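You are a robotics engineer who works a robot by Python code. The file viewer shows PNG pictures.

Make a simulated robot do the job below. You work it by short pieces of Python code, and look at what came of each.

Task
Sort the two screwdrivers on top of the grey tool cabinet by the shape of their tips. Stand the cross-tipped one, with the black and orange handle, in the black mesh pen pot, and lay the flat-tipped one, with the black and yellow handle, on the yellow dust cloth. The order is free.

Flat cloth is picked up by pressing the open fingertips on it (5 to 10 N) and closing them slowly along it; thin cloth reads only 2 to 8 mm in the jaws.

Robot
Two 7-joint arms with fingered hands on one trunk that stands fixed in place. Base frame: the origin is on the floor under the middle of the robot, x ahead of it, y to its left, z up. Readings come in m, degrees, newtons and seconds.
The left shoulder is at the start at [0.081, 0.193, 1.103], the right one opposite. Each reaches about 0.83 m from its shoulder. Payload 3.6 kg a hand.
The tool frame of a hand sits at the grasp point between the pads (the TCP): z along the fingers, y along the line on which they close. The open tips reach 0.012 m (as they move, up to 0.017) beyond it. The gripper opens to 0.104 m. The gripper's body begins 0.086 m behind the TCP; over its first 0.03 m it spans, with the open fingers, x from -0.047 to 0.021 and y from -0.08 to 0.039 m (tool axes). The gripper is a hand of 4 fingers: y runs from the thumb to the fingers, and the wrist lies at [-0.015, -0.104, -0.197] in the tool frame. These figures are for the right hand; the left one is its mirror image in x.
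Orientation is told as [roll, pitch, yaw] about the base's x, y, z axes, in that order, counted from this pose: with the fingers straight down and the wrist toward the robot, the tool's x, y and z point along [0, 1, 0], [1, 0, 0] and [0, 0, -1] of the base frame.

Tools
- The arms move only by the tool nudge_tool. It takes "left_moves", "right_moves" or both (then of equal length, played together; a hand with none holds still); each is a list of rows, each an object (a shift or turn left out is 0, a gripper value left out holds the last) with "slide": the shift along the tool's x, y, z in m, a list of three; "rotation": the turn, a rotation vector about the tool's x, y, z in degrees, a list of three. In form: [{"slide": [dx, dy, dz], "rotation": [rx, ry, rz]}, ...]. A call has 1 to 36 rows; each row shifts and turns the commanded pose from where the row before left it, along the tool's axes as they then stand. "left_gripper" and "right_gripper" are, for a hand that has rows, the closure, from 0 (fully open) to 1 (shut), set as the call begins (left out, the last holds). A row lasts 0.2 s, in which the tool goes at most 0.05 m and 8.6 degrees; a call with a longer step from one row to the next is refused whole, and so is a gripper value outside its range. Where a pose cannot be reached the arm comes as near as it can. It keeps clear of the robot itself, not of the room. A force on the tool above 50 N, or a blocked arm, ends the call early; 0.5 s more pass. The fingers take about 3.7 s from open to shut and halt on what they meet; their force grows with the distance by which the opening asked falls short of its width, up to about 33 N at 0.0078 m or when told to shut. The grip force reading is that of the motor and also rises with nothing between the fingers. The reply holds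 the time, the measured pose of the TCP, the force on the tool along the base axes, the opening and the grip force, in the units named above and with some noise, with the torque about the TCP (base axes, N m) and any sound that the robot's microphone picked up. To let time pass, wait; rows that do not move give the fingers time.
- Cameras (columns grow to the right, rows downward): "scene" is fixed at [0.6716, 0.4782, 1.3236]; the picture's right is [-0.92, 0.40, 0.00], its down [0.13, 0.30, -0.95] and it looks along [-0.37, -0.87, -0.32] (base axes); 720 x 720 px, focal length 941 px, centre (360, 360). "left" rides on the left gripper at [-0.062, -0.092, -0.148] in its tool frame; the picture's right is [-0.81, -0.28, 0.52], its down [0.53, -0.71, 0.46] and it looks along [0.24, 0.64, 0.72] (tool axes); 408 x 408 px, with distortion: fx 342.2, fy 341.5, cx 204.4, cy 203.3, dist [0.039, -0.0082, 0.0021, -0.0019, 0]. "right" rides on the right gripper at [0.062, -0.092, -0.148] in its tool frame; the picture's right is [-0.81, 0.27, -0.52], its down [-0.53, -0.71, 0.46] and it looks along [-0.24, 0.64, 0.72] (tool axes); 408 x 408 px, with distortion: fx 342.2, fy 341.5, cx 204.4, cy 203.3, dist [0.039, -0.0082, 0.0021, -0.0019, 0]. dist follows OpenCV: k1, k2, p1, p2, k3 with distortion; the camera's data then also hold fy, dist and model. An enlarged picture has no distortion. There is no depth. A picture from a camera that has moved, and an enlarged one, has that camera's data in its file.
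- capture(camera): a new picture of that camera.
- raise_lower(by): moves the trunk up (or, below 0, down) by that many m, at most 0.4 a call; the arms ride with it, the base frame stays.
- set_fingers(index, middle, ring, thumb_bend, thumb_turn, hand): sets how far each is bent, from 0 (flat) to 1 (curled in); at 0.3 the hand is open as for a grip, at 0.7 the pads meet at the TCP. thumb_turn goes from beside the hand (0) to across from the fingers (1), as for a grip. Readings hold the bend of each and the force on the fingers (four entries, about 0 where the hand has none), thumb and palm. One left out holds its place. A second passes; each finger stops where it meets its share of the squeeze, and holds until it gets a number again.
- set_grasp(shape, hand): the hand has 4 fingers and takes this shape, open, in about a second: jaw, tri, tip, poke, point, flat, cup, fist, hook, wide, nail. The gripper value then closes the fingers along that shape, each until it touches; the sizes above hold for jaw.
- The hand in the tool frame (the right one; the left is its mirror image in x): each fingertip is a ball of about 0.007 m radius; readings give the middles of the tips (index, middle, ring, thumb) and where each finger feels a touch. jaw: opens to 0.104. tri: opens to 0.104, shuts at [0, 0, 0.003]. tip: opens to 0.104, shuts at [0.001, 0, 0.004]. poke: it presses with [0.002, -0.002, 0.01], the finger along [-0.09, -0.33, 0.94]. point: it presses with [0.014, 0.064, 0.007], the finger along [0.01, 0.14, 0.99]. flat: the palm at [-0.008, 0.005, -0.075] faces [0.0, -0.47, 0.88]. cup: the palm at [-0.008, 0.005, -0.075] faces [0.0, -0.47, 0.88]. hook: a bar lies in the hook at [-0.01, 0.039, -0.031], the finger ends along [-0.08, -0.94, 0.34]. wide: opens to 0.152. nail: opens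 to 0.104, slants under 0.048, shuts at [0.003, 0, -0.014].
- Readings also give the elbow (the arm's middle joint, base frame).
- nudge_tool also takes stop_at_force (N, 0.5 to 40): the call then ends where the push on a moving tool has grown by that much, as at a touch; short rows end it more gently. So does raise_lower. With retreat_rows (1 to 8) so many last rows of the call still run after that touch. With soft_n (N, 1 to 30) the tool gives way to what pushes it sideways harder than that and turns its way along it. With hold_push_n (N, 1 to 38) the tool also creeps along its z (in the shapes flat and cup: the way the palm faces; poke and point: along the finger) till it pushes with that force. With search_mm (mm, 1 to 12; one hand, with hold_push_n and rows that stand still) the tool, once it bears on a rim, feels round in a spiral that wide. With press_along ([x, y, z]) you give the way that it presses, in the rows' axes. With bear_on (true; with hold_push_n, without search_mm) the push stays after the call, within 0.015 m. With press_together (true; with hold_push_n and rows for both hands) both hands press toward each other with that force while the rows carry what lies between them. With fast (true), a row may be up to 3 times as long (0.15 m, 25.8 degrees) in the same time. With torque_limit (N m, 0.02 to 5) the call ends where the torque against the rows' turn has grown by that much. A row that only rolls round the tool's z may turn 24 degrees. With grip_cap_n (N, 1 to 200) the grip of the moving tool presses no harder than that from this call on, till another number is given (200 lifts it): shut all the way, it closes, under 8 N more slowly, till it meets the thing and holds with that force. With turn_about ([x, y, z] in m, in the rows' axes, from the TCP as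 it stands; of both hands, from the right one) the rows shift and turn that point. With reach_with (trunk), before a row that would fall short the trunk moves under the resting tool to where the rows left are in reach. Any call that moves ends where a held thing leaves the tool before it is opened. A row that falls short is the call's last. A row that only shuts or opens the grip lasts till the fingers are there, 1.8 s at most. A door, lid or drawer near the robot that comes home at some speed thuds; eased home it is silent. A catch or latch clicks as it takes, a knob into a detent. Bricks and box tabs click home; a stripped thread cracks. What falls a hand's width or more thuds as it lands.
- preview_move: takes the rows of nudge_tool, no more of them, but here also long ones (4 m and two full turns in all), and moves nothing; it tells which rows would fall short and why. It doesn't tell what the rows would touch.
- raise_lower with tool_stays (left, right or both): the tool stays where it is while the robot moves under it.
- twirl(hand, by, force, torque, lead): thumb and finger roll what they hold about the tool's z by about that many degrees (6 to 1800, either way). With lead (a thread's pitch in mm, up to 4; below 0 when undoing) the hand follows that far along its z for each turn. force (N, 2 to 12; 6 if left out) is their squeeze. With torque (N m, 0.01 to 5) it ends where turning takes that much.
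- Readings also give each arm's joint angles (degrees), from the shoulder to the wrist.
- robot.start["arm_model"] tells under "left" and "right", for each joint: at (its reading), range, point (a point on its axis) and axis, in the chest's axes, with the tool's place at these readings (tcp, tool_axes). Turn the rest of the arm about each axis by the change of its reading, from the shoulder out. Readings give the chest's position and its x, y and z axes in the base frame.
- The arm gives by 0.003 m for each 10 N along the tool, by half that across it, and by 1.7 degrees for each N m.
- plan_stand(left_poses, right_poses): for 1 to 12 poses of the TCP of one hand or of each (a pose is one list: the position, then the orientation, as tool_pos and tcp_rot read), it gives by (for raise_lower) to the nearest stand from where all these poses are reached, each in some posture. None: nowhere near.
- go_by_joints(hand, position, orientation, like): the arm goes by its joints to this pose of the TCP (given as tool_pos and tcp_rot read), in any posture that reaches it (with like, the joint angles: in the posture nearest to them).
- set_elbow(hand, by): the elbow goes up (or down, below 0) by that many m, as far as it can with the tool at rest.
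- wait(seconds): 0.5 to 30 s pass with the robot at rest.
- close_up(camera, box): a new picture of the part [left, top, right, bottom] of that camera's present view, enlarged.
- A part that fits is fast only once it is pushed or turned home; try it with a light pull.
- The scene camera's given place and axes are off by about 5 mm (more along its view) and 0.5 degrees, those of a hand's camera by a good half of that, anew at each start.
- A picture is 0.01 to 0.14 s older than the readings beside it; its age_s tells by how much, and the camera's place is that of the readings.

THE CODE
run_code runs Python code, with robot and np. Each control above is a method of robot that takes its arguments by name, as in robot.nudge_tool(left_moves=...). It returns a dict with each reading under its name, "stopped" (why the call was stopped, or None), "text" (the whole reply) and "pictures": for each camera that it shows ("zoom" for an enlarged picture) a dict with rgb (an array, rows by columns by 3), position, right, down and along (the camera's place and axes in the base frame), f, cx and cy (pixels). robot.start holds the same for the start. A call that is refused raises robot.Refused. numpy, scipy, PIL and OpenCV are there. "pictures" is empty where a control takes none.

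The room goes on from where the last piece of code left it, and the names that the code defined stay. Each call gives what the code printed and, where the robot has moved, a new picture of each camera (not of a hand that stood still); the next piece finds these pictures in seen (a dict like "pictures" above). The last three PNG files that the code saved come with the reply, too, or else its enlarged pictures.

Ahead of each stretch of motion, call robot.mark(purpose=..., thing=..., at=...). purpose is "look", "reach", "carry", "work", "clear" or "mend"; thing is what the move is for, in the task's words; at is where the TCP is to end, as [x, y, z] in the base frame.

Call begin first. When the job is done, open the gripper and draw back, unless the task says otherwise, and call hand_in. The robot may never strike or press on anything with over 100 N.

Request:
begin()

```text
The code runs in /workdir/runs/start0.
clock: 0.0
left_tool_pos: [0.5818, -0.0085, 1.1937]
left_tcp_rot: [0.0, 0.1, 0.0]
left_ft_force: [0.5, -0.1, -0.7]
left_ft_torque: [-0.02, 0.02, 0.06]
left_opening: 0.1036
left_grasp_force: 0.0
left_shape: jaw
left_bend: [0.3, 0.3, 0.3, 0.3, 0.97]
left_finger forces: [0.0, 0.1, 0.0, 0.1, 0.0, 0.0]
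left_fingertips: [[-0.0062, 0.0579, 0.0027], [0.0112, 0.0596, 0.0032], [0.0279, 0.0598, -0.0002], [0.0004, -0.0596, 0.002]]
left_joint angles: [153.3, 12.4, -81.0, 70.3, -98.3, 95.1, -122.9]
left_elbow: [0.3454, 0.2321, 1.2684]
right_tool_pos: [0.3461, -0.4671, 1.2509]
right_tcp_rot: [0.0, 0.0, 0.0]
right_ft_force: [0.5, 0.1, -0.2]
right_ft_torque: [-0.01, 0.02, 0.01]
right_opening: 0.1037
right_grasp_force: 0.0
right_shape: jaw
right_bend: [0.3, 0.3, 0.3, 0.3, 0.97]
right_finger forces: [0.0, 0.1, 0.0, 0.0, 0.1, 0.0]
right_fingertips: [[0.0052, 0.0579, 0.0025], [-0.011, 0.0592, 0.0039], [-0.0278, 0.0594, 0.0009], [-0.0002, -0.0578, 0.0021]]
right_joint angles: [58.3, 113.2, 20.1, 86.0, 112.4, -98.8, 4.1]
right_elbow: [0.0472, -0.4771, 1.2354]
trunk travel left (down, up): [-0.334, 0.202]
chest position: [0.0638, 0.0, 1.1136]
chest axes: [[0.8435, -0.0002, -0.5371], [0.0002, 1.0, 0.0], [0.5371, -0.0001, 0.8435]]
at 0 s; pictures: scene, right, left
```

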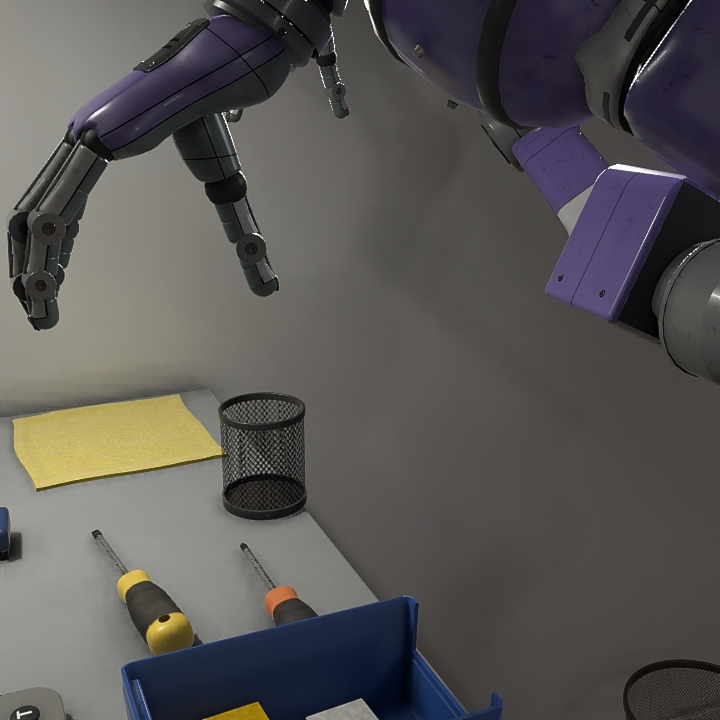

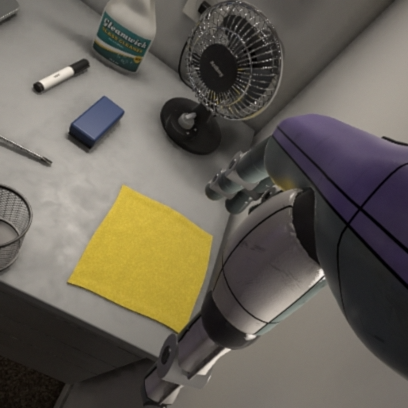

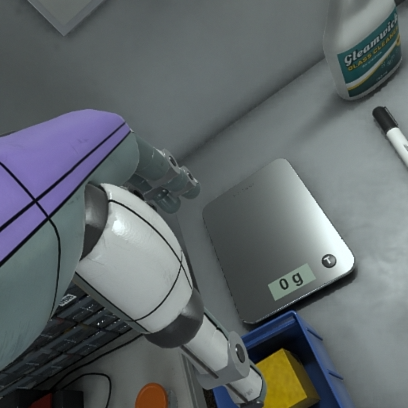

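```python
import json
s=robot.start
print([k for k in s.keys()])
for k,v in s['pictures'].items():
    print(k,{kk:(vv if kk!='rgb' else vv.shape) for kk,vv in v.items()})
print(s['arm_model'])
from PIL import Image
z=robot.close_up(camera='scene',box=[60,480,340,700])
Image.fromarray(z['pictures']['zoom']['rgb']).save('a.png')
print({kk:(vv if kk!='rgb' else vv.shape) for kk,vv in z['pictures']['zoom'].items()})
z1=z['pictures']['zoom']
z=robot.close_up(camera='scene',box=[180,370,350,540])
Image.fromarray(z['pictures']['zoom']['rgb']).save('b.png')
z2=z['pictures']['zoom']
z=robot.close_up(camera='right',box=[0,100,240,340])
Image.fromarray(z['pictures']['zoom']['rgb']).save('c.png')
z3=z['pictures']['zoom']
print({kk:(vv if kk!='rgb' else vv.shape) for kk,vv in z['pictures']['zoom'].items()})
```

```text
['stopped', 'text', 'clock', 'left_tool_pos', 'left_tcp_rot', 'left_ft_force', 'left_ft_torque', 'left_opening', 'left_grasp_force', 'left_shape', 'left_bend', 'left_finger forces', 'left_fingertips', 'left_joint angles', 'left_elbow', 'right_tool_pos', 'right_tcp_rot', 'right_ft_force', 'right_ft_torque', 'right_opening', 'right_grasp_force', 'right_shape', 'right_bend', 'right_finger forces', 'right_fingertips', 'right_joint angles', 'right_elbow', 'trunk travel left (down, up)', 'chest position', 'chest axes', 'pictures', 'arm_model']
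scene {'position': array([0.6716, 0.4782, 1.3236]), 'right': array([-0.9185,  0.3954,  0.    ]), 'down': array([ 0.1284,  0.2981, -0.9459]), 'along': array([-0.374 , -0.8688, -0.3246]), 'f': 940.9, 'cx': 360.0, 'cy': 360.0, 'age_s': 0.049, 'rgb': (720, 720, 3)}
right {'position': array([ 0.2532, -0.4066,  1.4011]), 'right': array([ 0.273 , -0.8106,  0.518 ]), 'down': array([-0.7135, -0.5318, -0.4562]), 'along': array([ 0.6452, -0.2451, -0.7236]), 'f': 342.2, 'cx': 204.4, 'cy': 203.3, 'fy': 341.5, 'dist': array([ 0.039 , -0.0082,  0.0021, -0.0019,  0.    ]), 'model': 'radial', 'age_s': 0.043, 'rgb': (408, 408, 3)}
left {'position': array([ 0.4882, -0.0704,  1.3434]), 'right': array([-0.2767, -0.8103, -0.5167]), 'down': array([-0.7131,  0.5336, -0.4548]), 'along': array([ 0.6442,  0.2425, -0.7254]), 'f': 342.2, 'cx': 204.4, 'cy': 203.3, 'fy': 341.5, 'dist': array([ 0.039 , -0.0082,  0.0021, -0.0019,  0.    ]), 'model': 'radial', 'age_s': 0.045, 'rgb': (408, 408, 3)}
{'left': {'at': [153.26, 12.43, -81.0, 70.33, -98.32, 95.11, -122.93], 'range': [[-66.0, 170.0], [-23.0, 147.0], [-147.0, 147.0], [2.0, 144.0], [-164.0, 164.0], [-115.0, 115.0], [-172.0, 172.0]], 'point': [[0.02, 0.1246, 0.0], [0.02, 0.1926, 0.0], [0.0611, 0.2128, 0.0816], [0.1558, 0.2316, 0.2797], [0.1781, 0.17, 0.3507], [0.1989, 0.0063, 0.4562], [0.2504, 0.0063, 0.4369]], 'axis': [[0.0, -1.0, 0.0], [-0.8931, 0.0, 0.4499], [-0.4393, -0.2153, -0.8721], [0.8972, -0.1528, -0.4143], [-0.1064, 0.8358, -0.5386], [0.2942, 0.5439, 0.7859], [-0.9366, 0.0001, 0.3505]], 'slides': [False, False, False, False, False, False, False], 'tcp': [0.393, -0.0087, 0.3459], 'tool_axes': [[0.0, 1.0, -0.0004], [0.8436, 0.0003, 0.537], [0.537, -0.0003, -0.8436]]}, 'right': {'at': [58.28, 113.19, 20.08, 85.97, 112.38, -98.85, 4.09], 'range':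 [[-66.0, 170.0], [-23.0, 147.0], [-147.0, 147.0], [2.0, 144.0], [-164.0, 164.0], [-115.0, 115.0], [-172.0, 172.0]], 'point': [[0.02, -0.1246, 0.0], [0.02, -0.1926, 0.0], [-0.0114, -0.2787, 0.0194], [-0.078, -0.4755, 0.0927], [-0.0696, -0.496, 0.1868], [-0.0302, -0.4822, 0.3781], [0.0213, -0.4822, 0.3589]], 'axis': [[0.0, -1.0, 0.0], [-0.5257, 0.0, -0.8507], [-0.335, -0.9192, 0.207], [-0.9149, 0.3699, 0.1618], [0.2013, 0.0703, 0.977], [0.0248, -0.9975, 0.0667], [0.9366, -0.0002, -0.3504]], 'slides': [False, False, False, False, False, False, False], 'tcp': [0.1639, -0.4673, 0.2679], 'tool_axes': [[0.0003, 1.0, 0.0002], [0.8435, -0.0003, 0.5372], [0.5372, 0.0, -0.8435]]}}
{'position': array([0.6716, 0.4782, 1.3236]), 'right': array([-0.9185,  0.3954,  0.    ]), 'down': array([ 0.1284,  0.2981, -0.9459]), 'along': array([-0.374 , -0.8688, -0.3246]), 'f': 2419.5, 'cx': 771.4, 'cy': -205.7, 'age_s': 0.049, 'rgb': (720, 720, 3)}
{'position': array([ 0.2532, -0.4066,  1.4011]), 'right': array([ 0.273 , -0.8106,  0.518 ]), 'down': array([-0.7135, -0.5318, -0.4562]), 'along': array([ 0.6452, -0.2451, -0.7236]), 'f': 583.7, 'cx': 344.9, 'cy': 176.2, 'age_s': 0.043, 'rgb': (408, 408, 3)}
at 0 s; pictures: a.png, b.png, c.png
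```

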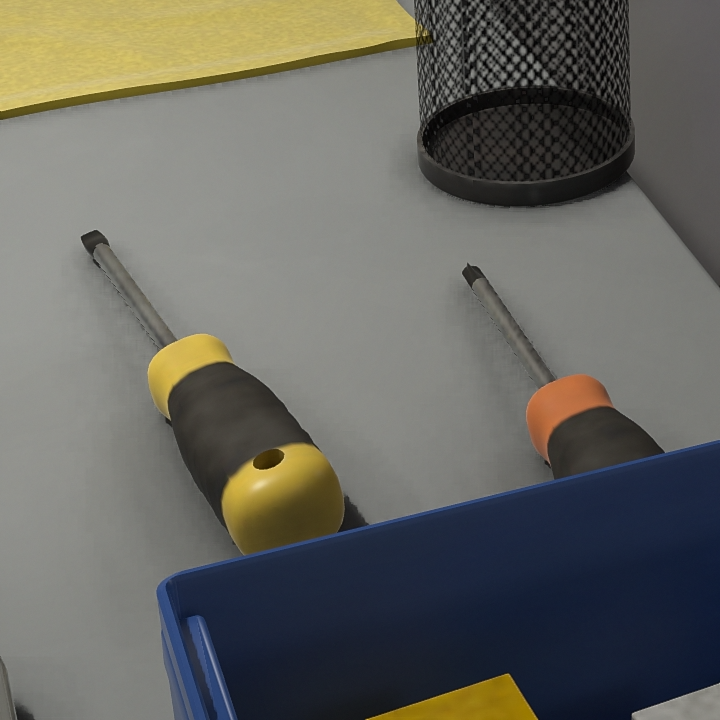

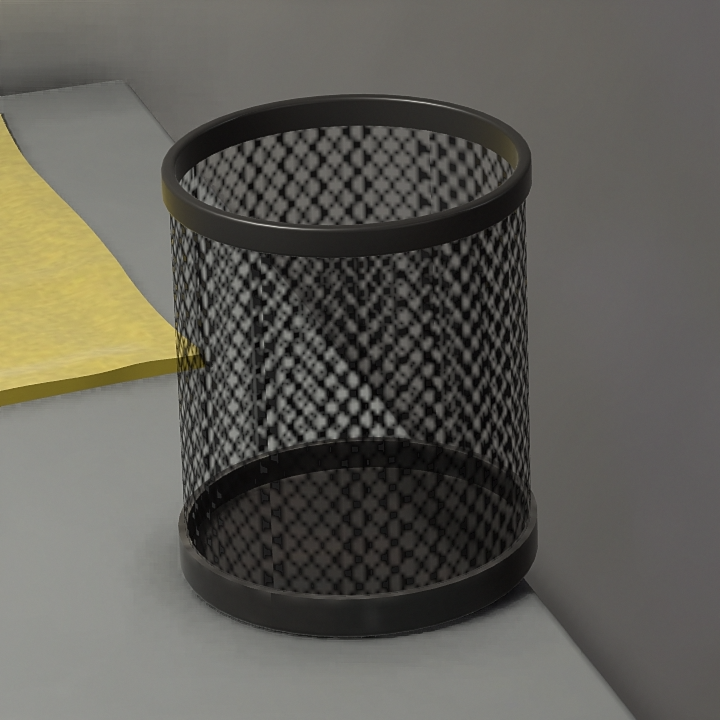

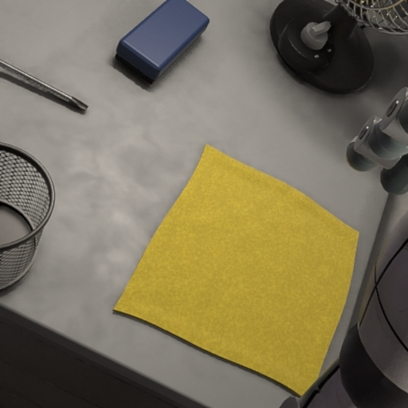

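```python
import cv2
np.set_printoptions(precision=4,suppress=True)
def ray(c,u,v):
    if 'dist' in c and c.get('dist') is not None:
        K=np.array([[c['f'],0,c['cx']],[0,c.get('fy',c['f']),c['cy']],[0,0,1]])
        x,y=cv2.undistortPoints(np.array([[[u,v]]],float),K,np.array(c['dist'],float))[0,0]
    else:
        x=(u-c['cx'])/c['f'];y=(v-c['cy'])/c.get('fy',c['f'])
    d=x*np.array(c['right'])+y*np.array(c['down'])+np.array(c['along'])
    return np.array(c['position'],float),d/np.linalg.norm(d)
def proj(c,P):
    P=np.atleast_2d(np.array(P,float))-np.array(c['position'])
    R=np.array([c['right'],c['down'],c['along']],float)
    Q=P@R.T
    K=np.array([[c['f'],0,c['cx']],[0,c.get('fy',c['f']),c['cy']],[0,0,1]],float)
    d=np.array(c['dist'],float) if c.get('dist') is not None else np.zeros(5)
    return cv2.projectPoints(Q,np.zeros(3),np.zeros(3),K,d)[0][:,0,:]
def tri(*rs):
    A=np.zeros((3,3));b=np.zeros(3)
    for p,d in rs:
        M=np.eye(3)-np.outer(d,d);A+=M;b+=M@p
    X=np.linalg.solve(A,b)
    return X,[float(np.linalg.norm(np.cross(X-p,d))) for p,d in rs]
def onz(c,u,v,z):
    p,d=ray(c,u,v);return p+d*(z-p[2])/d[2]
S=s['pictures']['scene'];R0=s['pictures']['right'];L0=s['pictures']['left']
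for a,b in [((37,488),(207,144)),((227,453),(114,310)),((179,394),(304,394)),((13,420),(359,233))]:
    print(tri(ray(S,*a),ray(z3,*b)))
print('tip',tri(ray(z1,90,233),ray(z3,87,107)))
z=robot.close_up(camera='scene',box=[0,360,240,600])
Image.fromarray(z['pictures']['zoom']['rgb']).save('a.png');z4=z['pictures']['zoom']
z=robot.close_up(camera='right',box=[0,110,120,290])
Image.fromarray(z['pictures']['zoom']['rgb']).save('b.png');z5=z['pictures']['zoom']
print({kk:(vv if kk!='rgb' else vv.shape) for kk,vv in z5.items()})
z=robot.close_up(camera='left',box=[200,200,408,408])
Image.fromarray(z['pictures']['zoom']['rgb']).save('c.png');z6=z['pictures']['zoom']
```

```text
(array([ 0.6326, -0.4216,  0.9   ]), [0.0006944141418519857, 0.0006944141418520781])
(array([ 0.4358, -0.4295,  0.8991]), [0.0010900356135773756, 0.0010900356135772904])
(array([ 0.446 , -0.6135,  0.904 ]), [0.0004725337354958382, 0.0004725337354959841])
(array([ 0.6411, -0.6173,  0.8993]), [0.0009536005844250599, 0.000953600584425232])
tip (array([ 0.5928, -0.3088,  0.9015]), [0.0007183903428240199, 0.0007183903428239605])
{'position': array([ 0.2532, -0.4066,  1.4011]), 'right': array([ 0.273 , -0.8106,  0.518 ]), 'down': array([-0.7135, -0.5318, -0.4562]), 'along': array([ 0.6452, -0.2451, -0.7236]), 'f': 778.7, 'cx': 460.3, 'cy': 211.7, 'age_s': 0.043, 'rgb': (408, 408, 3)}
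at 0 s; pictures: a.png, b.png, c.png
```

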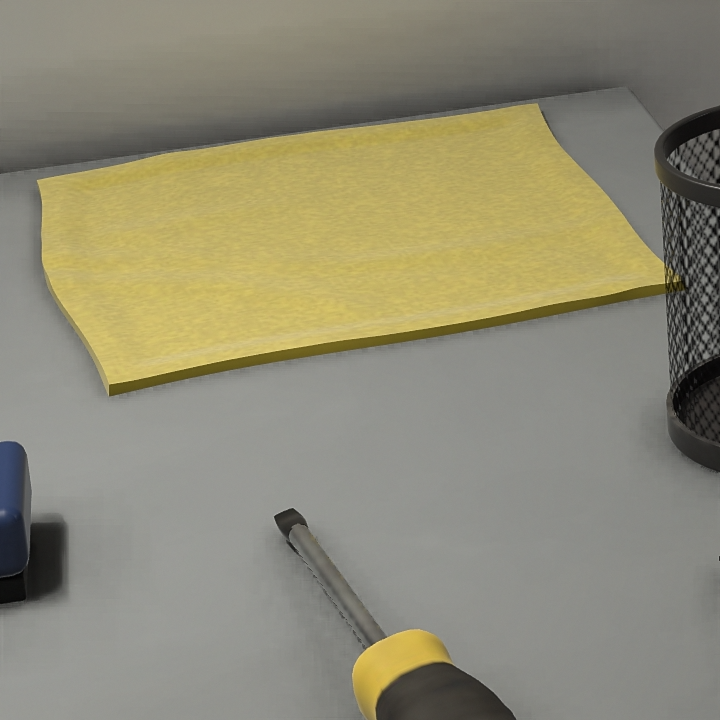

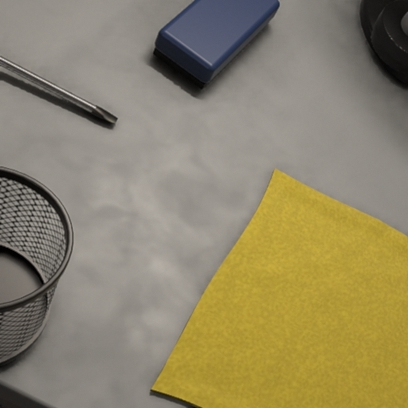

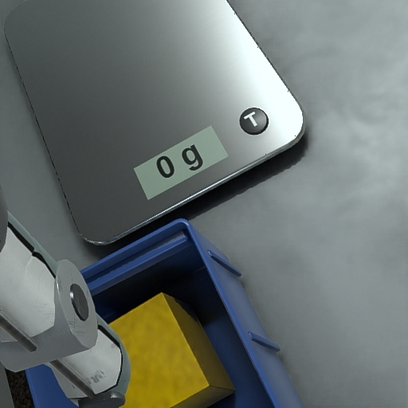

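```python
ZT=0.897
from scipy.optimize import least_squares
# pot rim (outer top edge) points
pts=[(z2,p) for p in [(162,172),(200,130),(270,103),(350,94),(430,100),(500,122),(531,157),(500,200),(430,222),(350,229),(260,222),(190,202)]]+[(z5,p) for p in [(0,166),(35,179),(62,205),(74,238),(66,270),(40,296),(0,311)]]
def res(x):
    return [np.linalg.norm(onz(c,*p,x[2])[:2]-x[:2])-x[3] for c,p in pts]
r=least_squares(res,[0.45,-0.3,1.0,0.04]);print('rim',r.x,np.round(r.fun,4))
ptsb=[(z2,p) for p in [(182,572),(215,608),(280,630),(350,637),(430,628),(500,598),(537,552)]]
def res2(x):
    return [np.linalg.norm(onz(c,*p,ZT)[:2]-x[:2])-x[2] for c,p in ptsb]
r2=least_squares(res2,[0.45,-0.3,0.04]);print('base',r2.x,np.round(r2.fun,4))
print('flat tip',onz(z1,90,233,ZT+0.003))
print('flat neck',onz(z1,183,362,ZT+0.012))
print('flat butt centre',onz(z1,284,505,ZT+0.018))
print('cross tip',onz(z1,468,264,ZT+0.003))
print('cross neck',onz(z1,560,402,ZT+0.012))
print('cab front edge',onz(S,306,511,ZT),onz(S,379,600,ZT),onz(S,209,390,ZT),onz(S,470,712,ZT))
print('bin corner',tri(ray(S,123,666),ray(z6,187,220)))
print('T',tri(ray(S,24,713),ray(z6,254,120)))
for h in (0.97,0.98):
  print(h,onz(S,123,666,h),onz(S,414,597,h),onz(S,497,694,h))
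for n,(u,v) in dict(eraser=(97,122),marker=(62,76),fan=(192,125),bottle=(118,58)).items(): print(n,onz(R0,u,v,ZT+0.01))
print('fan head',[onz(R0,222,65,h) for h in (1.0,1.05,1.1)])
```

```text
rim [ 0.4298 -0.3158  0.9929  0.0406] [ 0.0008 -0.0006  0.0008  0.0005 -0.0007 -0.0012 -0.0003  0.0015  0.0008
 -0.0007 -0.0015 -0.      0.0004  0.0002 -0.0006 -0.0001  0.0002  0.0002
  0.0002]
base [ 0.4312 -0.314   0.0407] [ 0.0003 -0.0001 -0.0005  0.0001  0.0006 -0.0002 -0.0001]
flat tip [ 0.593  -0.3125  0.9   ]
flat neck [ 0.5802 -0.2007  0.909 ]
flat butt centre [ 0.569  -0.1057  0.915 ]
cross tip [ 0.4767 -0.239   0.9   ]
cross neck [ 0.4787 -0.1328  0.909 ]
cab front edge [ 0.4024 -0.2773  0.897 ] [ 0.4004 -0.1134  0.897 ] [ 0.404  -0.6314  0.897 ] [0.3991 0.0311 0.897 ]
bin corner (array([0.6157, 0.0011, 0.9772]), [0.0006617312120439647, 0.0006617312120438142])
T (array([ 0.6719, -0.0546,  0.9198]), [0.0011291558330139369, 0.0011291558330141685])
0.97 [ 0.6152 -0.0092  0.97  ] [ 0.4238 -0.0062  0.97  ] [0.4241 0.1005 0.97  ]
0.98 [0.6168 0.0046 0.98  ] [0.4309 0.0075 0.98  ] [0.4311 0.1112 0.98  ]
eraser [ 0.7169 -0.3216  0.907 ]
marker [ 0.7656 -0.2236  0.907 ]
fan [ 0.8721 -0.4794  0.907 ]
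bottle [ 0.9105 -0.2702  0.907 ]
fan head [array([ 0.9941, -0.4631,  1.    ]), array([ 0.9017, -0.4561,  1.05  ]), array([ 0.8094, -0.449 ,  1.1   ])]
at 0 s; pictures: none, as the robot has not moved
```

```python
from scipy.spatial.transform import Rotation as Rot, Slerp, RotationSpline
from scipy.interpolate import CubicSpline, PchipInterpolator
RB=np.array([[0,1,0],[1,0,0],[0,0,-1]],float).T
def Rof(rpy): return Rot.from_euler('xyz',rpy,degrees=True).as_matrix()@RB
def rpyof(R): return Rot.from_matrix(R@RB.T).as_euler('xyz',degrees=True)
last=dict(s)
def pose(r=None):
    r=r or last
    return np.array(r['right_tool_pos'],float),Rof(r['right_tcp_rot'])
def rows_from(poses):
    rows=[]
    for (p0,Ra),(p1,Rb) in zip(poses[:-1],poses[1:]):
        rows.append({'slide':[float(x) for x in Ra.T@(p1-p0)],'rotation':[float(x) for x in Rot.from_matrix(Ra.T@Rb).as_rotvec(degrees=True)]})
    return rows
def path(wps,step=0.035,rstep=6.5,ease=True):
    P=np.array([w[0] for w in wps],float);Rs=Rot.from_matrix([w[1] for w in wps])
    d=[max(np.linalg.norm(P[i+1]-P[i])/step,np.degrees((Rs[i].inv()*Rs[i+1]).magnitude())/rstep,1e-3) for i in range(len(P)-1)]
    t=np.r_[0,np.cumsum(d)]
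    fp=PchipInterpolator(t,P)
    fr=PchipInterpolator(t,(Rs*Rs[0].inv()).as_rotvec())
    tt=np.linspace(0,t[-1],600)
    PP=fp(tt);RR=Rot.from_rotvec(fr(tt))*Rs[0]
    c=np.r_[0,np.cumsum(np.maximum(np.linalg.norm(np.diff(PP,axis=0),axis=1)/step,np.degrees((RR[:-1].inv()*RR[1:]).magnitude())/rstep))]
    n=int(np.ceil(c[-1]+(1.6 if ease else 0)))
    w=np.ones(n)
    if ease and n>=4: w[0]=w[-1]=0.4;w[1]=w[-2]=0.8
    elif ease and n==3: w[0]=w[-1]=0.6
    u=np.r_[0,np.cumsum(w)]/w.sum()*c[-1]
    ts=np.interp(u,c,tt)
    return [(fp(x),(Rot.from_rotvec(fr(x))*Rs[0]).as_matrix()) for x in ts]
cmd=pose(s)
def show(r):
    for k in ['stopped','clock','right_tool_pos','right_tcp_rot','right_ft_force','right_ft_torque','right_opening','right_grasp_force','right_bend','right_finger forces','right_fingertips','right_joint angles','right_elbow','left_tool_pos','chest position']:
        print(k,r.get(k))
    for k in r:
        if k not in s and k!='pictures': print(k,r[k])
def go(wps,step=0.035,rstep=6.5,ease=True,**kw):
    global cmd,last
    ps=path([cmd]+wps,step,rstep,ease)
    r=robot.nudge_tool(right_moves=rows_from(ps),**kw)
    last=r
    cmd=ps[-1] if not r['stopped'] else pose(r)
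    show(r);return r
def prev(wps,step=0.035,rstep=6.5):
    ps=path([cmd]+wps,step,rstep)
    print(len(ps)-1,robot.preview_move(right_moves=rows_from(ps))['text'])
def W(p,rpy): return (np.array(p,float),Rof(rpy))
seq=[cmd,W([0.55,-0.17,1.03],[0,0,6.6]),W([0.574,-0.145,0.916],[0,0,6.6]),W([0.58,-0.16,1.04],[0,0,6.6]),W([0.57,-0.49,1.04],[0,0,-40]),W([0.57,-0.48,0.92],[0,0,-42]),W([0.57,-0.49,1.04],[0,0,-40]),W([0.48,-0.09,1.03],[0,0,0]),W([0.48,-0.08,0.915],[0,0,0]),W([0.48,-0.1,1.03],[0,0,0]),W([0.45,-0.25,1.17],[60,0,0]),W([0.43,-0.315,1.19],[90,0,0]),W([0.43,-0.315,1.06],[90,0,0])]
print(robot.preview_move(right_moves=rows_from(seq))['text'])
print(robot.plan_stand(right_poses=[list(map(float,np.r_[p,rpyof(R)])) for p,R in seq[1:]])['text'])
```

```text
every row is in reach
right fingertips at the last pose, as now bent (base frame): [[0.489, -0.312, 1.067], [0.49, -0.311, 1.05], [0.49, -0.315, 1.033], [0.372, -0.313, 1.061]]
by: 0.0
at 0 s; pictures: scene
```

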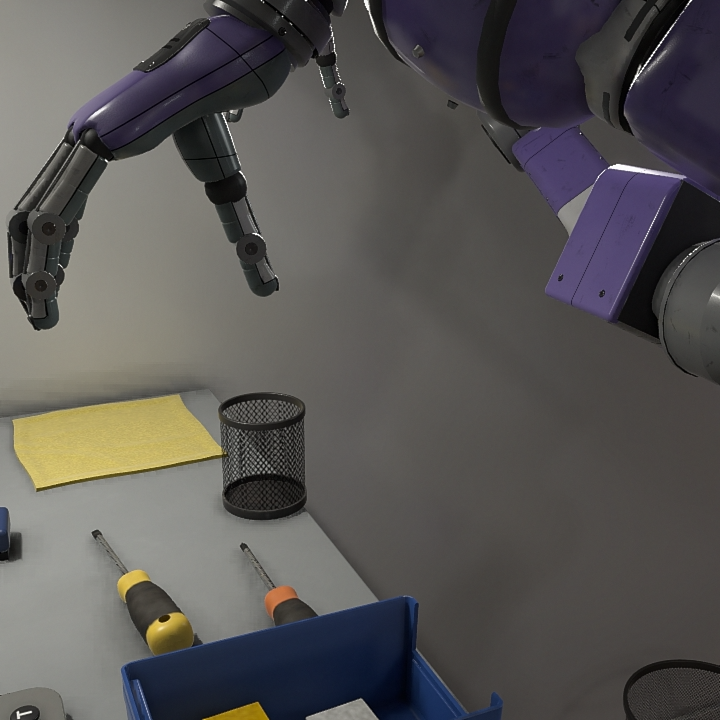

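```python
robot.mark(purpose='reach',thing='flat-tipped screwdriver with the black and yellow handle',at=[0.574,-0.145,0.916])
r=go([W([0.52,-0.22,1.09],[0,0,5]),W([0.573,-0.147,0.985],[0,0,6.6])],step=0.04,right_gripper=0.3)
print(r['pictures'].keys())
```

```text
stopped None
clock 3.3
right_tool_pos [0.5752, -0.1474, 0.9877]
right_tcp_rot [-0.2, 0.0, 6.6]
right_ft_force [0.1, -0.1, 0.4]
right_ft_torque [-0.03, 0.02, 0.01]
right_opening 0.0707
right_grasp_force 0.1
right_bend [0.42, 0.42, 0.42, 0.44, 0.99]
right_finger forces [0.0, 0.0, 0.1, 0.0, 0.0, 0.0]
right_fingertips [[0.0059, 0.0437, 0.0041], [-0.0105, 0.043, 0.0033], [-0.0274, 0.0445, 0.0004], [0.0004, -0.0443, 0.0023]]
right_joint angles [-16.5, 138.9, 51.3, 108.1, 82.7, -51.3, 62.3]
right_elbow [0.2823, -0.3807, 1.2551]
left_tool_pos [0.5816, -0.0086, 1.194]
chest position [0.0636, 0.0, 1.1138]
right joints allow a turn about the tool's z of [50.0, -100.0]
dict_keys([])
at 3 s; pictures: scene, right
```

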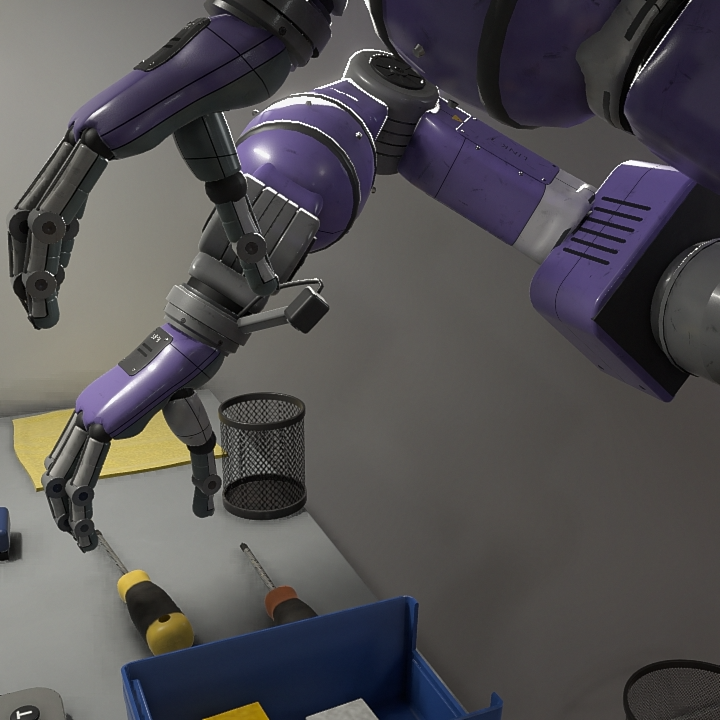

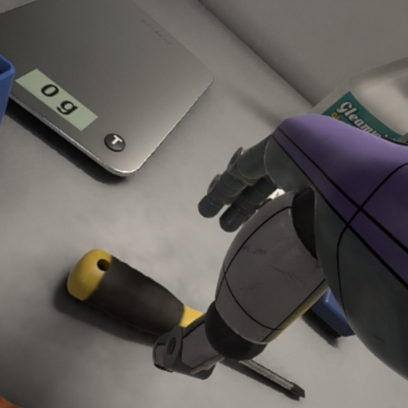

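```python
def zoom(cam,box,name,scale=1):
    z=robot.close_up(camera=cam,box=box)['pictures']['zoom']
    im=Image.fromarray(z['rgb'])
    z=dict(z)
    if scale!=1:
        im=im.resize((im.width*scale,im.height*scale),Image.BICUBIC)
        z['rgb']=np.array(im);z['f']*=scale;z['cx']*=scale;z['cy']*=scale
    im.save(name);return z
R1=seen['right'];S1=seen['scene']
y1=zoom('right',[50,220,230,400],'a.png',2)
y2=zoom('right',[200,288,320,408],'b.png',2)
y3=zoom('scene',[70,510,230,670],'c.png')
for c in (R1,y1): print({kk:(vv if kk!='rgb' else vv.shape) for kk,vv in c.items()})
print(robot.capture(camera='right')['text'])
```

```text
{'position': array([ 0.4755, -0.098 ,  1.1351]), 'right': array([ 0.3684, -0.7727,  0.517 ]), 'down': array([-0.6464, -0.6125, -0.4548]), 'along': array([ 0.6682, -0.1666, -0.7251]), 'f': 342.2, 'cx': 204.4, 'cy': 203.3, 'fy': 341.5, 'dist': array([ 0.039 , -0.0082,  0.0021, -0.0019,  0.    ]), 'model': 'radial', 'age_s': 0.023, 'rgb': (408, 408, 3)}
{'position': array([ 0.4755, -0.098 ,  1.1351]), 'right': array([ 0.3684, -0.7727,  0.517 ]), 'down': array([-0.6464, -0.6125, -0.4548]), 'along': array([ 0.6682, -0.1666, -0.7251]), 'f': 1565.0, 'cx': 698.6, 'cy': -73.6, 'age_s': 0.023, 'rgb': (816, 816, 3)}
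taken
at 3 s; pictures: a.png, b.png, c.png
```

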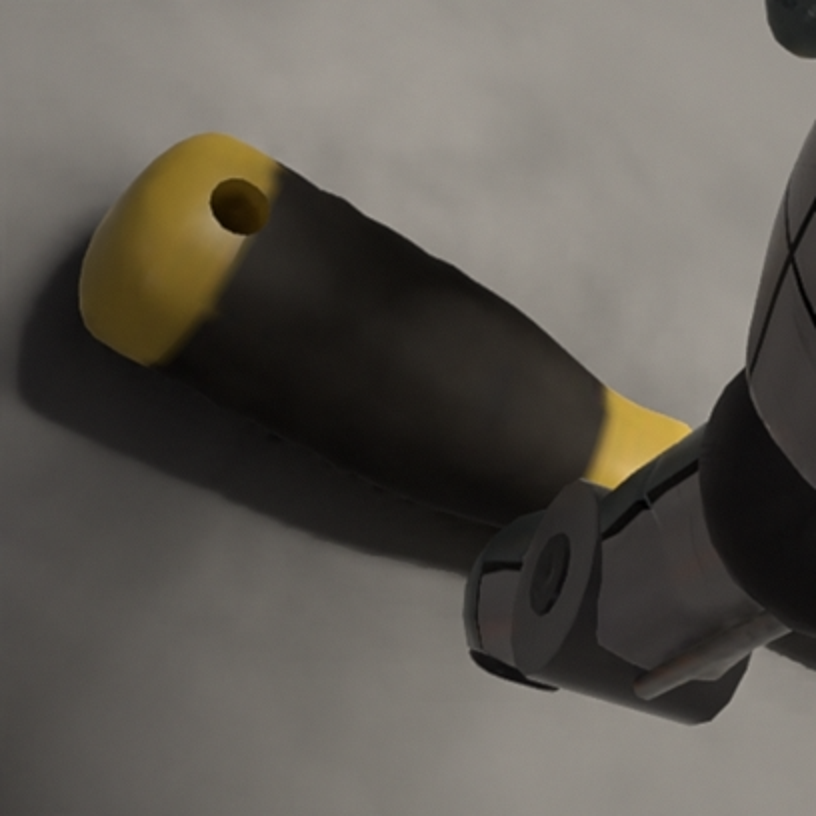

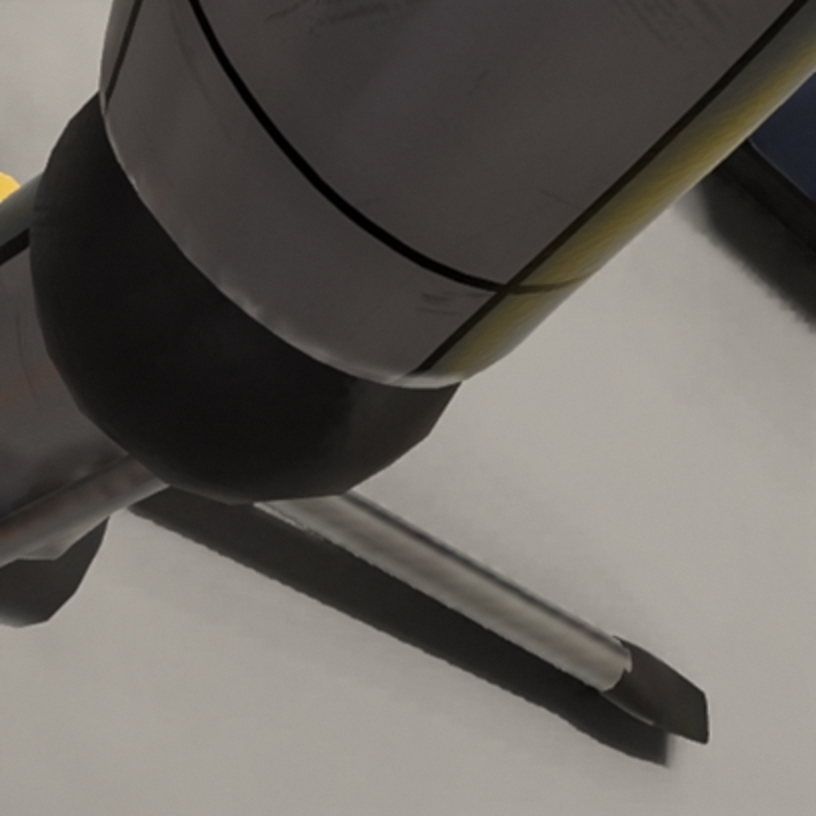

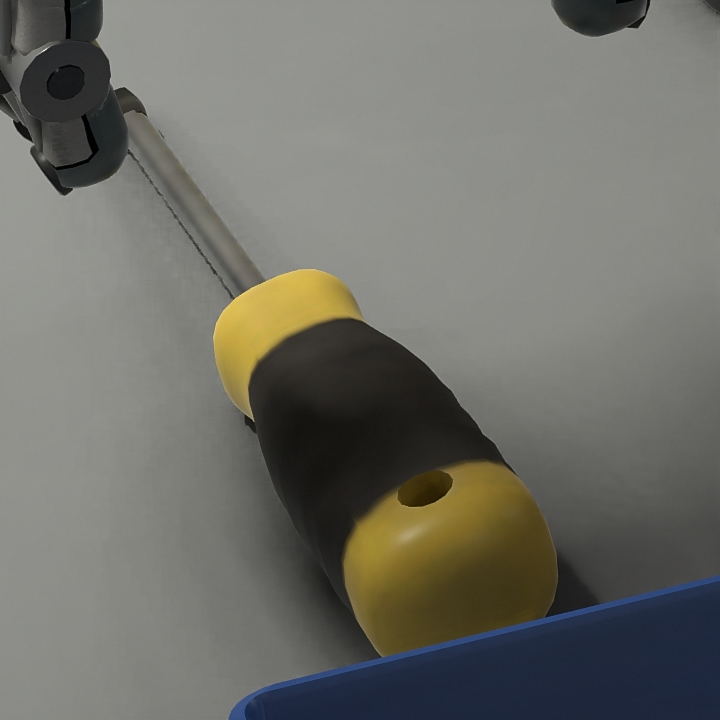

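```python
print('hole',tri(ray(y1,240,207),ray(y3,425,488)))
print('tip',tri(ray(y2,708,718),ray(z1,90,233),ray(z5,116,121)))
print('tip',tri(ray(y2,708,718),ray(z5,116,121)))
print('T',tri(ray(R1,114.5,142.5),ray(S,24,713),ray(z6,254,120)))
for h in (0.914,0.916):
  print(h)
  for p in [(280,165),(158,365),(219,265),(125,195),(450,265),(520,310),(606,388),(690,428),(400,490)]:
    print(p,onz(y1,*p,h))
  for p in [(343,570),(557,570),(213,345),(360,305),(270,470),(460,400)]:
    print('s',p,onz(y3,*p,h))
p,R=pose()
tips=p+np.array(last['right_fingertips'])@R.T
print(tips,proj(y3,tips))
```

```text
hole (array([ 0.5715, -0.1089,  0.9287]), [0.00025912259679678525, 0.0002591225967966682])
tip (array([ 0.5938, -0.3078,  0.9001]), [0.0027564811641532273, 0.0022102216596497615, 0.0020126710082953823])
tip (array([ 0.596 , -0.3082,  0.8958]), [0.0012044896007956908, 0.001204489600795831])
T (array([ 0.6714, -0.0563,  0.9167]), [0.0028489409639150523, 0.002459614696401637, 0.0021919384011996872])
0.914
(280, 165) [ 0.5872 -0.1106  0.914 ]
(158, 365) [ 0.5526 -0.1133  0.914 ]
(219, 265) [ 0.569 -0.112  0.914]
(125, 195) [ 0.5695 -0.0954  0.914 ]
(450, 265) [ 0.5902 -0.1411  0.914 ]
(520, 310) [ 0.591  -0.1544  0.914 ]
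(606, 388) [ 0.5887 -0.1729  0.914 ]
(690, 428) [ 0.5917 -0.1888  0.914 ]
(400, 490) [ 0.5572 -0.1517  0.914 ]
s (343, 570) [ 0.5849 -0.1137  0.914 ]
s (557, 570) [ 0.5534 -0.1001  0.914 ]
s (213, 345) [ 0.5929 -0.1883  0.914 ]
s (360, 305) [ 0.5666 -0.191   0.914 ]
s (270, 470) [ 0.5906 -0.1463  0.914 ]
s (460, 400) [ 0.5569 -0.1543  0.914 ]
0.916
(280, 165) [ 0.5862 -0.1105  0.916 ]
(158, 365) [ 0.5519 -0.1132  0.916 ]
(219, 265) [ 0.5682 -0.1119  0.916 ]
(125, 195) [ 0.5687 -0.0955  0.916 ]
(450, 265) [ 0.5892 -0.1407  0.916 ]
(520, 310) [ 0.5899 -0.1539  0.916 ]
(606, 388) [ 0.5877 -0.1722  0.916 ]
(690, 428) [ 0.5906 -0.1879  0.916 ]
(400, 490) [ 0.5565 -0.1512  0.916 ]
s (343, 570) [ 0.5853 -0.1108  0.916 ]
s (557, 570) [ 0.5539 -0.0973  0.916 ]
s (213, 345) [ 0.5933 -0.185   0.916 ]
s (360, 305) [ 0.5671 -0.1878  0.916 ]
s (270, 470) [ 0.591  -0.1432  0.916 ]
s (460, 400) [ 0.5575 -0.1512  0.916 ]
[[ 0.6179 -0.1365  0.9836]
 [ 0.6191 -0.1529  0.9844]
 [ 0.6226 -0.1695  0.9874]
 [ 0.5311 -0.1521  0.9854]] [[ 70.3186 162.7894]
 [ 47.6584 111.5274]
 [ 10.2382  52.8091]
 [587.982    4.8045]]
at 3 s; pictures: none, as the robot has not moved
```

```python
robot.mark(purpose='reach',thing='flat-tipped screwdriver with the black and yellow handle',at=[0.573,-0.140,0.913])
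r=go([W([0.573,-0.140,0.913],[0,0,6.6])],step=0.022)
if not r['stopped'] and abs(r['right_ft_force'][2])<8:
    r=robot.nudge_tool(right_moves=[{}],right_gripper=1.0,grip_cap_n=22);last=r;show(r)
```

```text
stopped None
clock 4.8
right_tool_pos [0.5722, -0.1407, 0.9143]
right_tcp_rot [0.2, -0.1, 6.7]
right_ft_force [-0.1, 1.0, -0.1]
right_ft_torque [0.01, 0.02, -0.01]
right_opening 0.0707
right_grasp_force 0.0
right_bend [0.42, 0.42, 0.42, 0.44, 0.99]
right_finger forces [0.0, 0.0, 0.0, 0.0, 0.0, 0.0]
right_fingertips [[0.0059, 0.0437, 0.0041], [-0.0105, 0.043, 0.0033], [-0.0274, 0.0445, 0.0004], [0.0004, -0.0443, 0.0023]]
right_joint angles [-26.6, 138.8, 51.3, 110.5, 68.2, -48.8, 72.7]
right_elbow [0.3068, -0.3813, 1.2134]
left_tool_pos [0.5819, -0.0086, 1.1938]
chest position [0.0638, 0.0, 1.1134]
right joints allow a turn about the tool's z of [50.0, -100.0]
stopped None
clock 7.8
right_tool_pos [0.5721, -0.1407, 0.9146]
right_tcp_rot [0.2, -0.1, 6.7]
right_ft_force [-0.1, -0.7, -0.8]
right_ft_torque [-0.03, -0.01, 0.01]
right_opening 0.0
right_grasp_force 9.9
right_bend [0.68, 0.71, 0.71, 0.7, 1.0]
right_finger forces [0.0, 0.0, 0.0, 0.0, 0.1, 0.1]
right_fingertips [[0.0061, 0.0035, 0.0052], [-0.011, 0.0031, 0.0042], [-0.0274, 0.0029, -0.0003], [0.0002, -0.0069, 0.0028]]
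right_joint angles [-26.6, 138.8, 51.4, 110.5, 68.3, -48.8, 72.7]
right_elbow [0.3068, -0.3813, 1.2134]
left_tool_pos [0.5818, -0.0085, 1.1937]
chest position [0.0638, 0.0, 1.1134]
left_mean force [-0.1, 0.02, -0.06]
right_mean force [0.0, 0.06, -0.05]
right joints allow a turn about the tool's z of [50.0, -100.0]
at 8 s; pictures: scene, right
```

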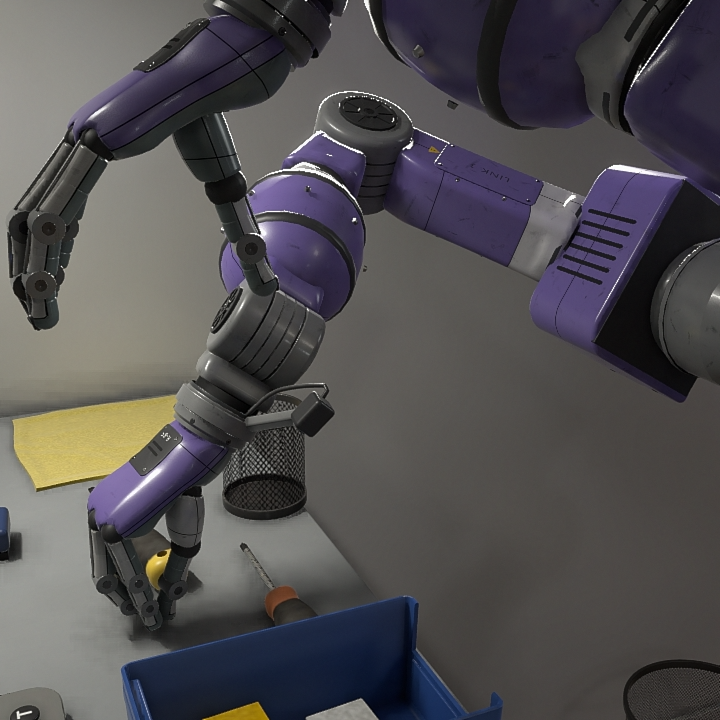

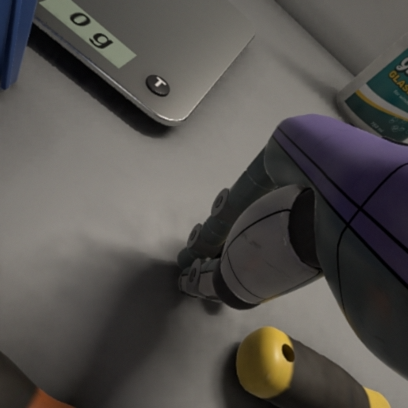

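```python
print(r['text'])
R2=seen['right'];S2=seen['scene']
w1=zoom('right',[208,208,408,408],'a.png',2)
w2=zoom('scene',[0,420,240,660],'b.png')
w3=zoom('right',[0,208,200,408],'c.png',2)
```

```text
clock: 7.8
left_tool_pos: [0.5818, -0.0085, 1.1937]
left_tcp_rot: [0.0, 0.1, 0.0]
left_ft_force: [0.0, 0.4, -0.7]
left_mean force: [-0.1, 0.02, -0.06]
left_ft_torque: [0.0, -0.01, -0.02]
left_opening: 0.1036
left_grasp_force: 0.0
left_shape: jaw
left_bend: [0.3, 0.3, 0.3, 0.3, 0.97]
left_finger forces: [0.0, 0.0, 0.1, 0.1, 0.1, 0.0]
left_fingertips: [[-0.0062, 0.0579, 0.0027], [0.0112, 0.0596, 0.0032], [0.0279, 0.0598, -0.0002], [0.0004, -0.0596, 0.002]]
left_joint angles: [153.3, 12.4, -81.0, 70.3, -98.3, 95.1, -123.0]
left_elbow: [0.3443, 0.23, 1.2661]
right_tool_pos: [0.5721, -0.1407, 0.9146]
right_tcp_rot: [0.2, -0.1, 6.7]
right_ft_force: [-0.1, -0.7, -0.8]
right_mean force: [0.0, 0.06, -0.05]
right_ft_torque: [-0.03, -0.01, 0.01]
right_opening: 0.0
right_grasp_force: 9.9
right_shape: jaw
right_bend: [0.68, 0.71, 0.71, 0.7, 1.0]
right_finger forces: [0.0, 0.0, 0.0, 0.0, 0.1, 0.1]
right_fingertips: [[0.0061, 0.0035, 0.0052], [-0.011, 0.0031, 0.0042], [-0.0274, 0.0029, -0.0003], [0.0002, -0.0069, 0.0028]]
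right_joint angles: [-26.6, 138.8, 51.4, 110.5, 68.3, -48.8, 72.7]
right_elbow: [0.3068, -0.3813, 1.2134]
right joints allow a turn about the tool's z of: [50.0, -100.0]
trunk travel left (down, up): [-0.334, 0.202]
chest position: [0.0638, 0.0, 1.1134]
chest axes: [[0.8434, 0.0, -0.5373], [0.0, 1.0, 0.0], [0.5373, 0.0, 0.8434]]
at 8 s; pictures: a.png, b.png, c.png
```

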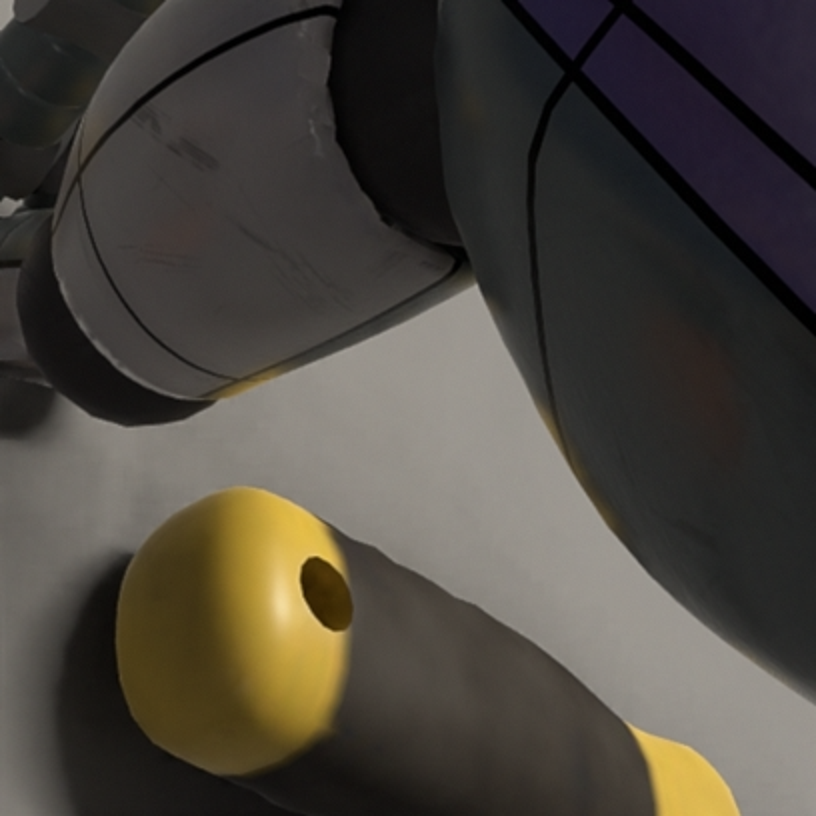

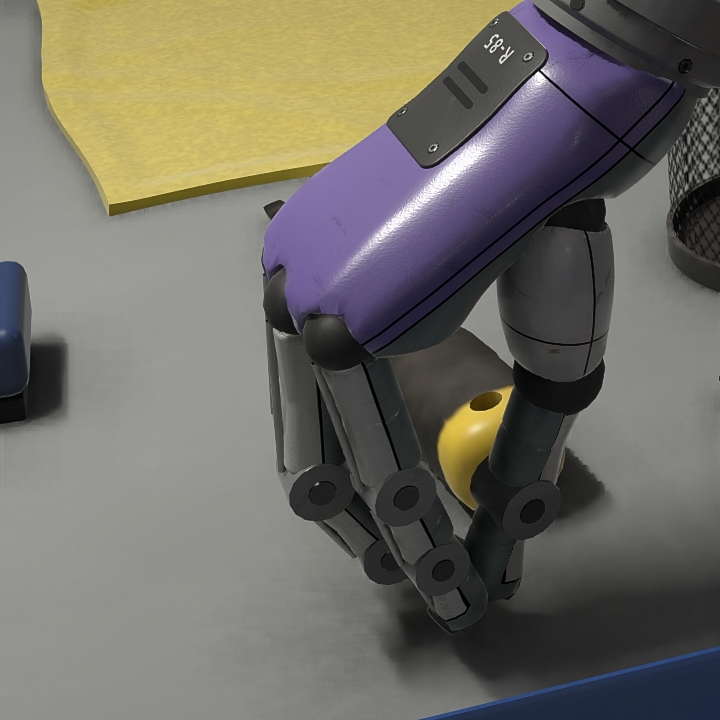

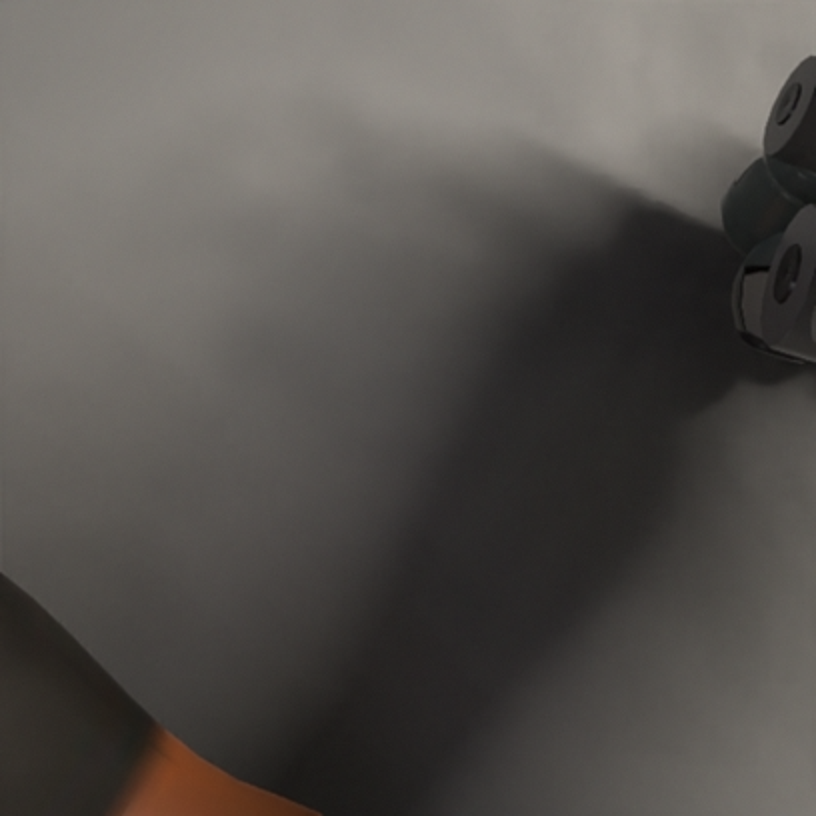

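```python
print('hole',tri(ray(w1,327,594),ray(w2,486,401)))
print('tip',onz(w2,270,204,0.900),'old tip by same cam',onz(z1,90,233,0.900))
print('T',tri(ray(R1,114.5,142.5),ray(R2,158,85),ray(S,24,713),ray(z6,254,120)))
for p in [(335,525),(230,776),(200,640),(480,608),(560,665),(627,720),(690,746)]:
    print(p,onz(w1,*p,0.913))
for p in [(0,573),(158,725),(240,778),(320,812)]:
    print('orange',p,onz(w3,*p,0.911))
```

```text
hole (array([ 0.5544, -0.1936,  0.9305]), [0.001415866596179753, 0.001415866596179976])
tip [ 0.5847 -0.4019  0.9   ] old tip by same cam [ 0.593  -0.3125  0.9   ]
T (array([ 0.6713, -0.056 ,  0.9158]), [0.0023173821163889347, 0.002193122062743629, 0.0033342640596501507, 0.002084688225024808])
(335, 525) [ 0.573  -0.2046  0.913 ]
(230, 776) [ 0.5358 -0.1977  0.913 ]
(200, 640) [ 0.5477 -0.1888  0.913 ]
(480, 608) [ 0.5764 -0.2318  0.913 ]
(560, 665) [ 0.5768 -0.2479  0.913 ]
(627, 720) [ 0.5762 -0.2618  0.913 ]
(690, 746) [ 0.5792 -0.275   0.913 ]
orange (0, 573) [ 0.4965 -0.0854  0.911 ]
orange (158, 725) [ 0.4931 -0.1044  0.911 ]
orange (240, 778) [ 0.493  -0.1132  0.911 ]
orange (320, 812) [ 0.4939 -0.1211  0.911 ]
at 8 s; pictures: none, as the robot has not moved
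```

```python
robot.mark(purpose='mend',thing='flat-tipped screwdriver with the black and yellow handle',at=[0.560,-0.225,0.912])
r=go([W([0.569,-0.155,0.952],[0,0,7]),W([0.560,-0.222,0.955],[0,0,8.2])],step=0.014,right_gripper=0.3)
R3=robot.capture(camera='right')['pictures']['right']
v1=zoom('right',[50,190,260,400],'a.png',2)
v2=zoom('scene',[0,420,240,660],'b.png')
```

```text
stopped None
clock 10.6
right_tool_pos [0.5603, -0.2242, 0.9553]
right_tcp_rot [-0.1, 0.0, 8.1]
right_ft_force [0.5, 0.6, 0.2]
right_ft_torque [-0.02, 0.04, 0.0]
right_opening 0.0757
right_grasp_force 0.0
right_bend [0.42, 0.42, 0.42, 0.41, 0.99]
right_finger forces [0.0, 0.0, 0.1, 0.0, 0.0, 0.1]
right_fingertips [[0.0056, 0.0422, 0.0034], [-0.011, 0.042, 0.0041], [-0.0279, 0.0441, 0.0004], [0.0007, -0.0451, 0.0033]]
right_joint angles [-18.4, 124.4, 49.3, 111.6, 78.2, -49.7, 51.8]
right_elbow [0.244, -0.4366, 1.2122]
left_tool_pos [0.5818, -0.0086, 1.1937]
chest position [0.0637, -0.0001, 1.1136]
right joints allow a turn about the tool's z of [90.0, -120.0]
at 11 s; pictures: scene, right, a.png, b.png
```

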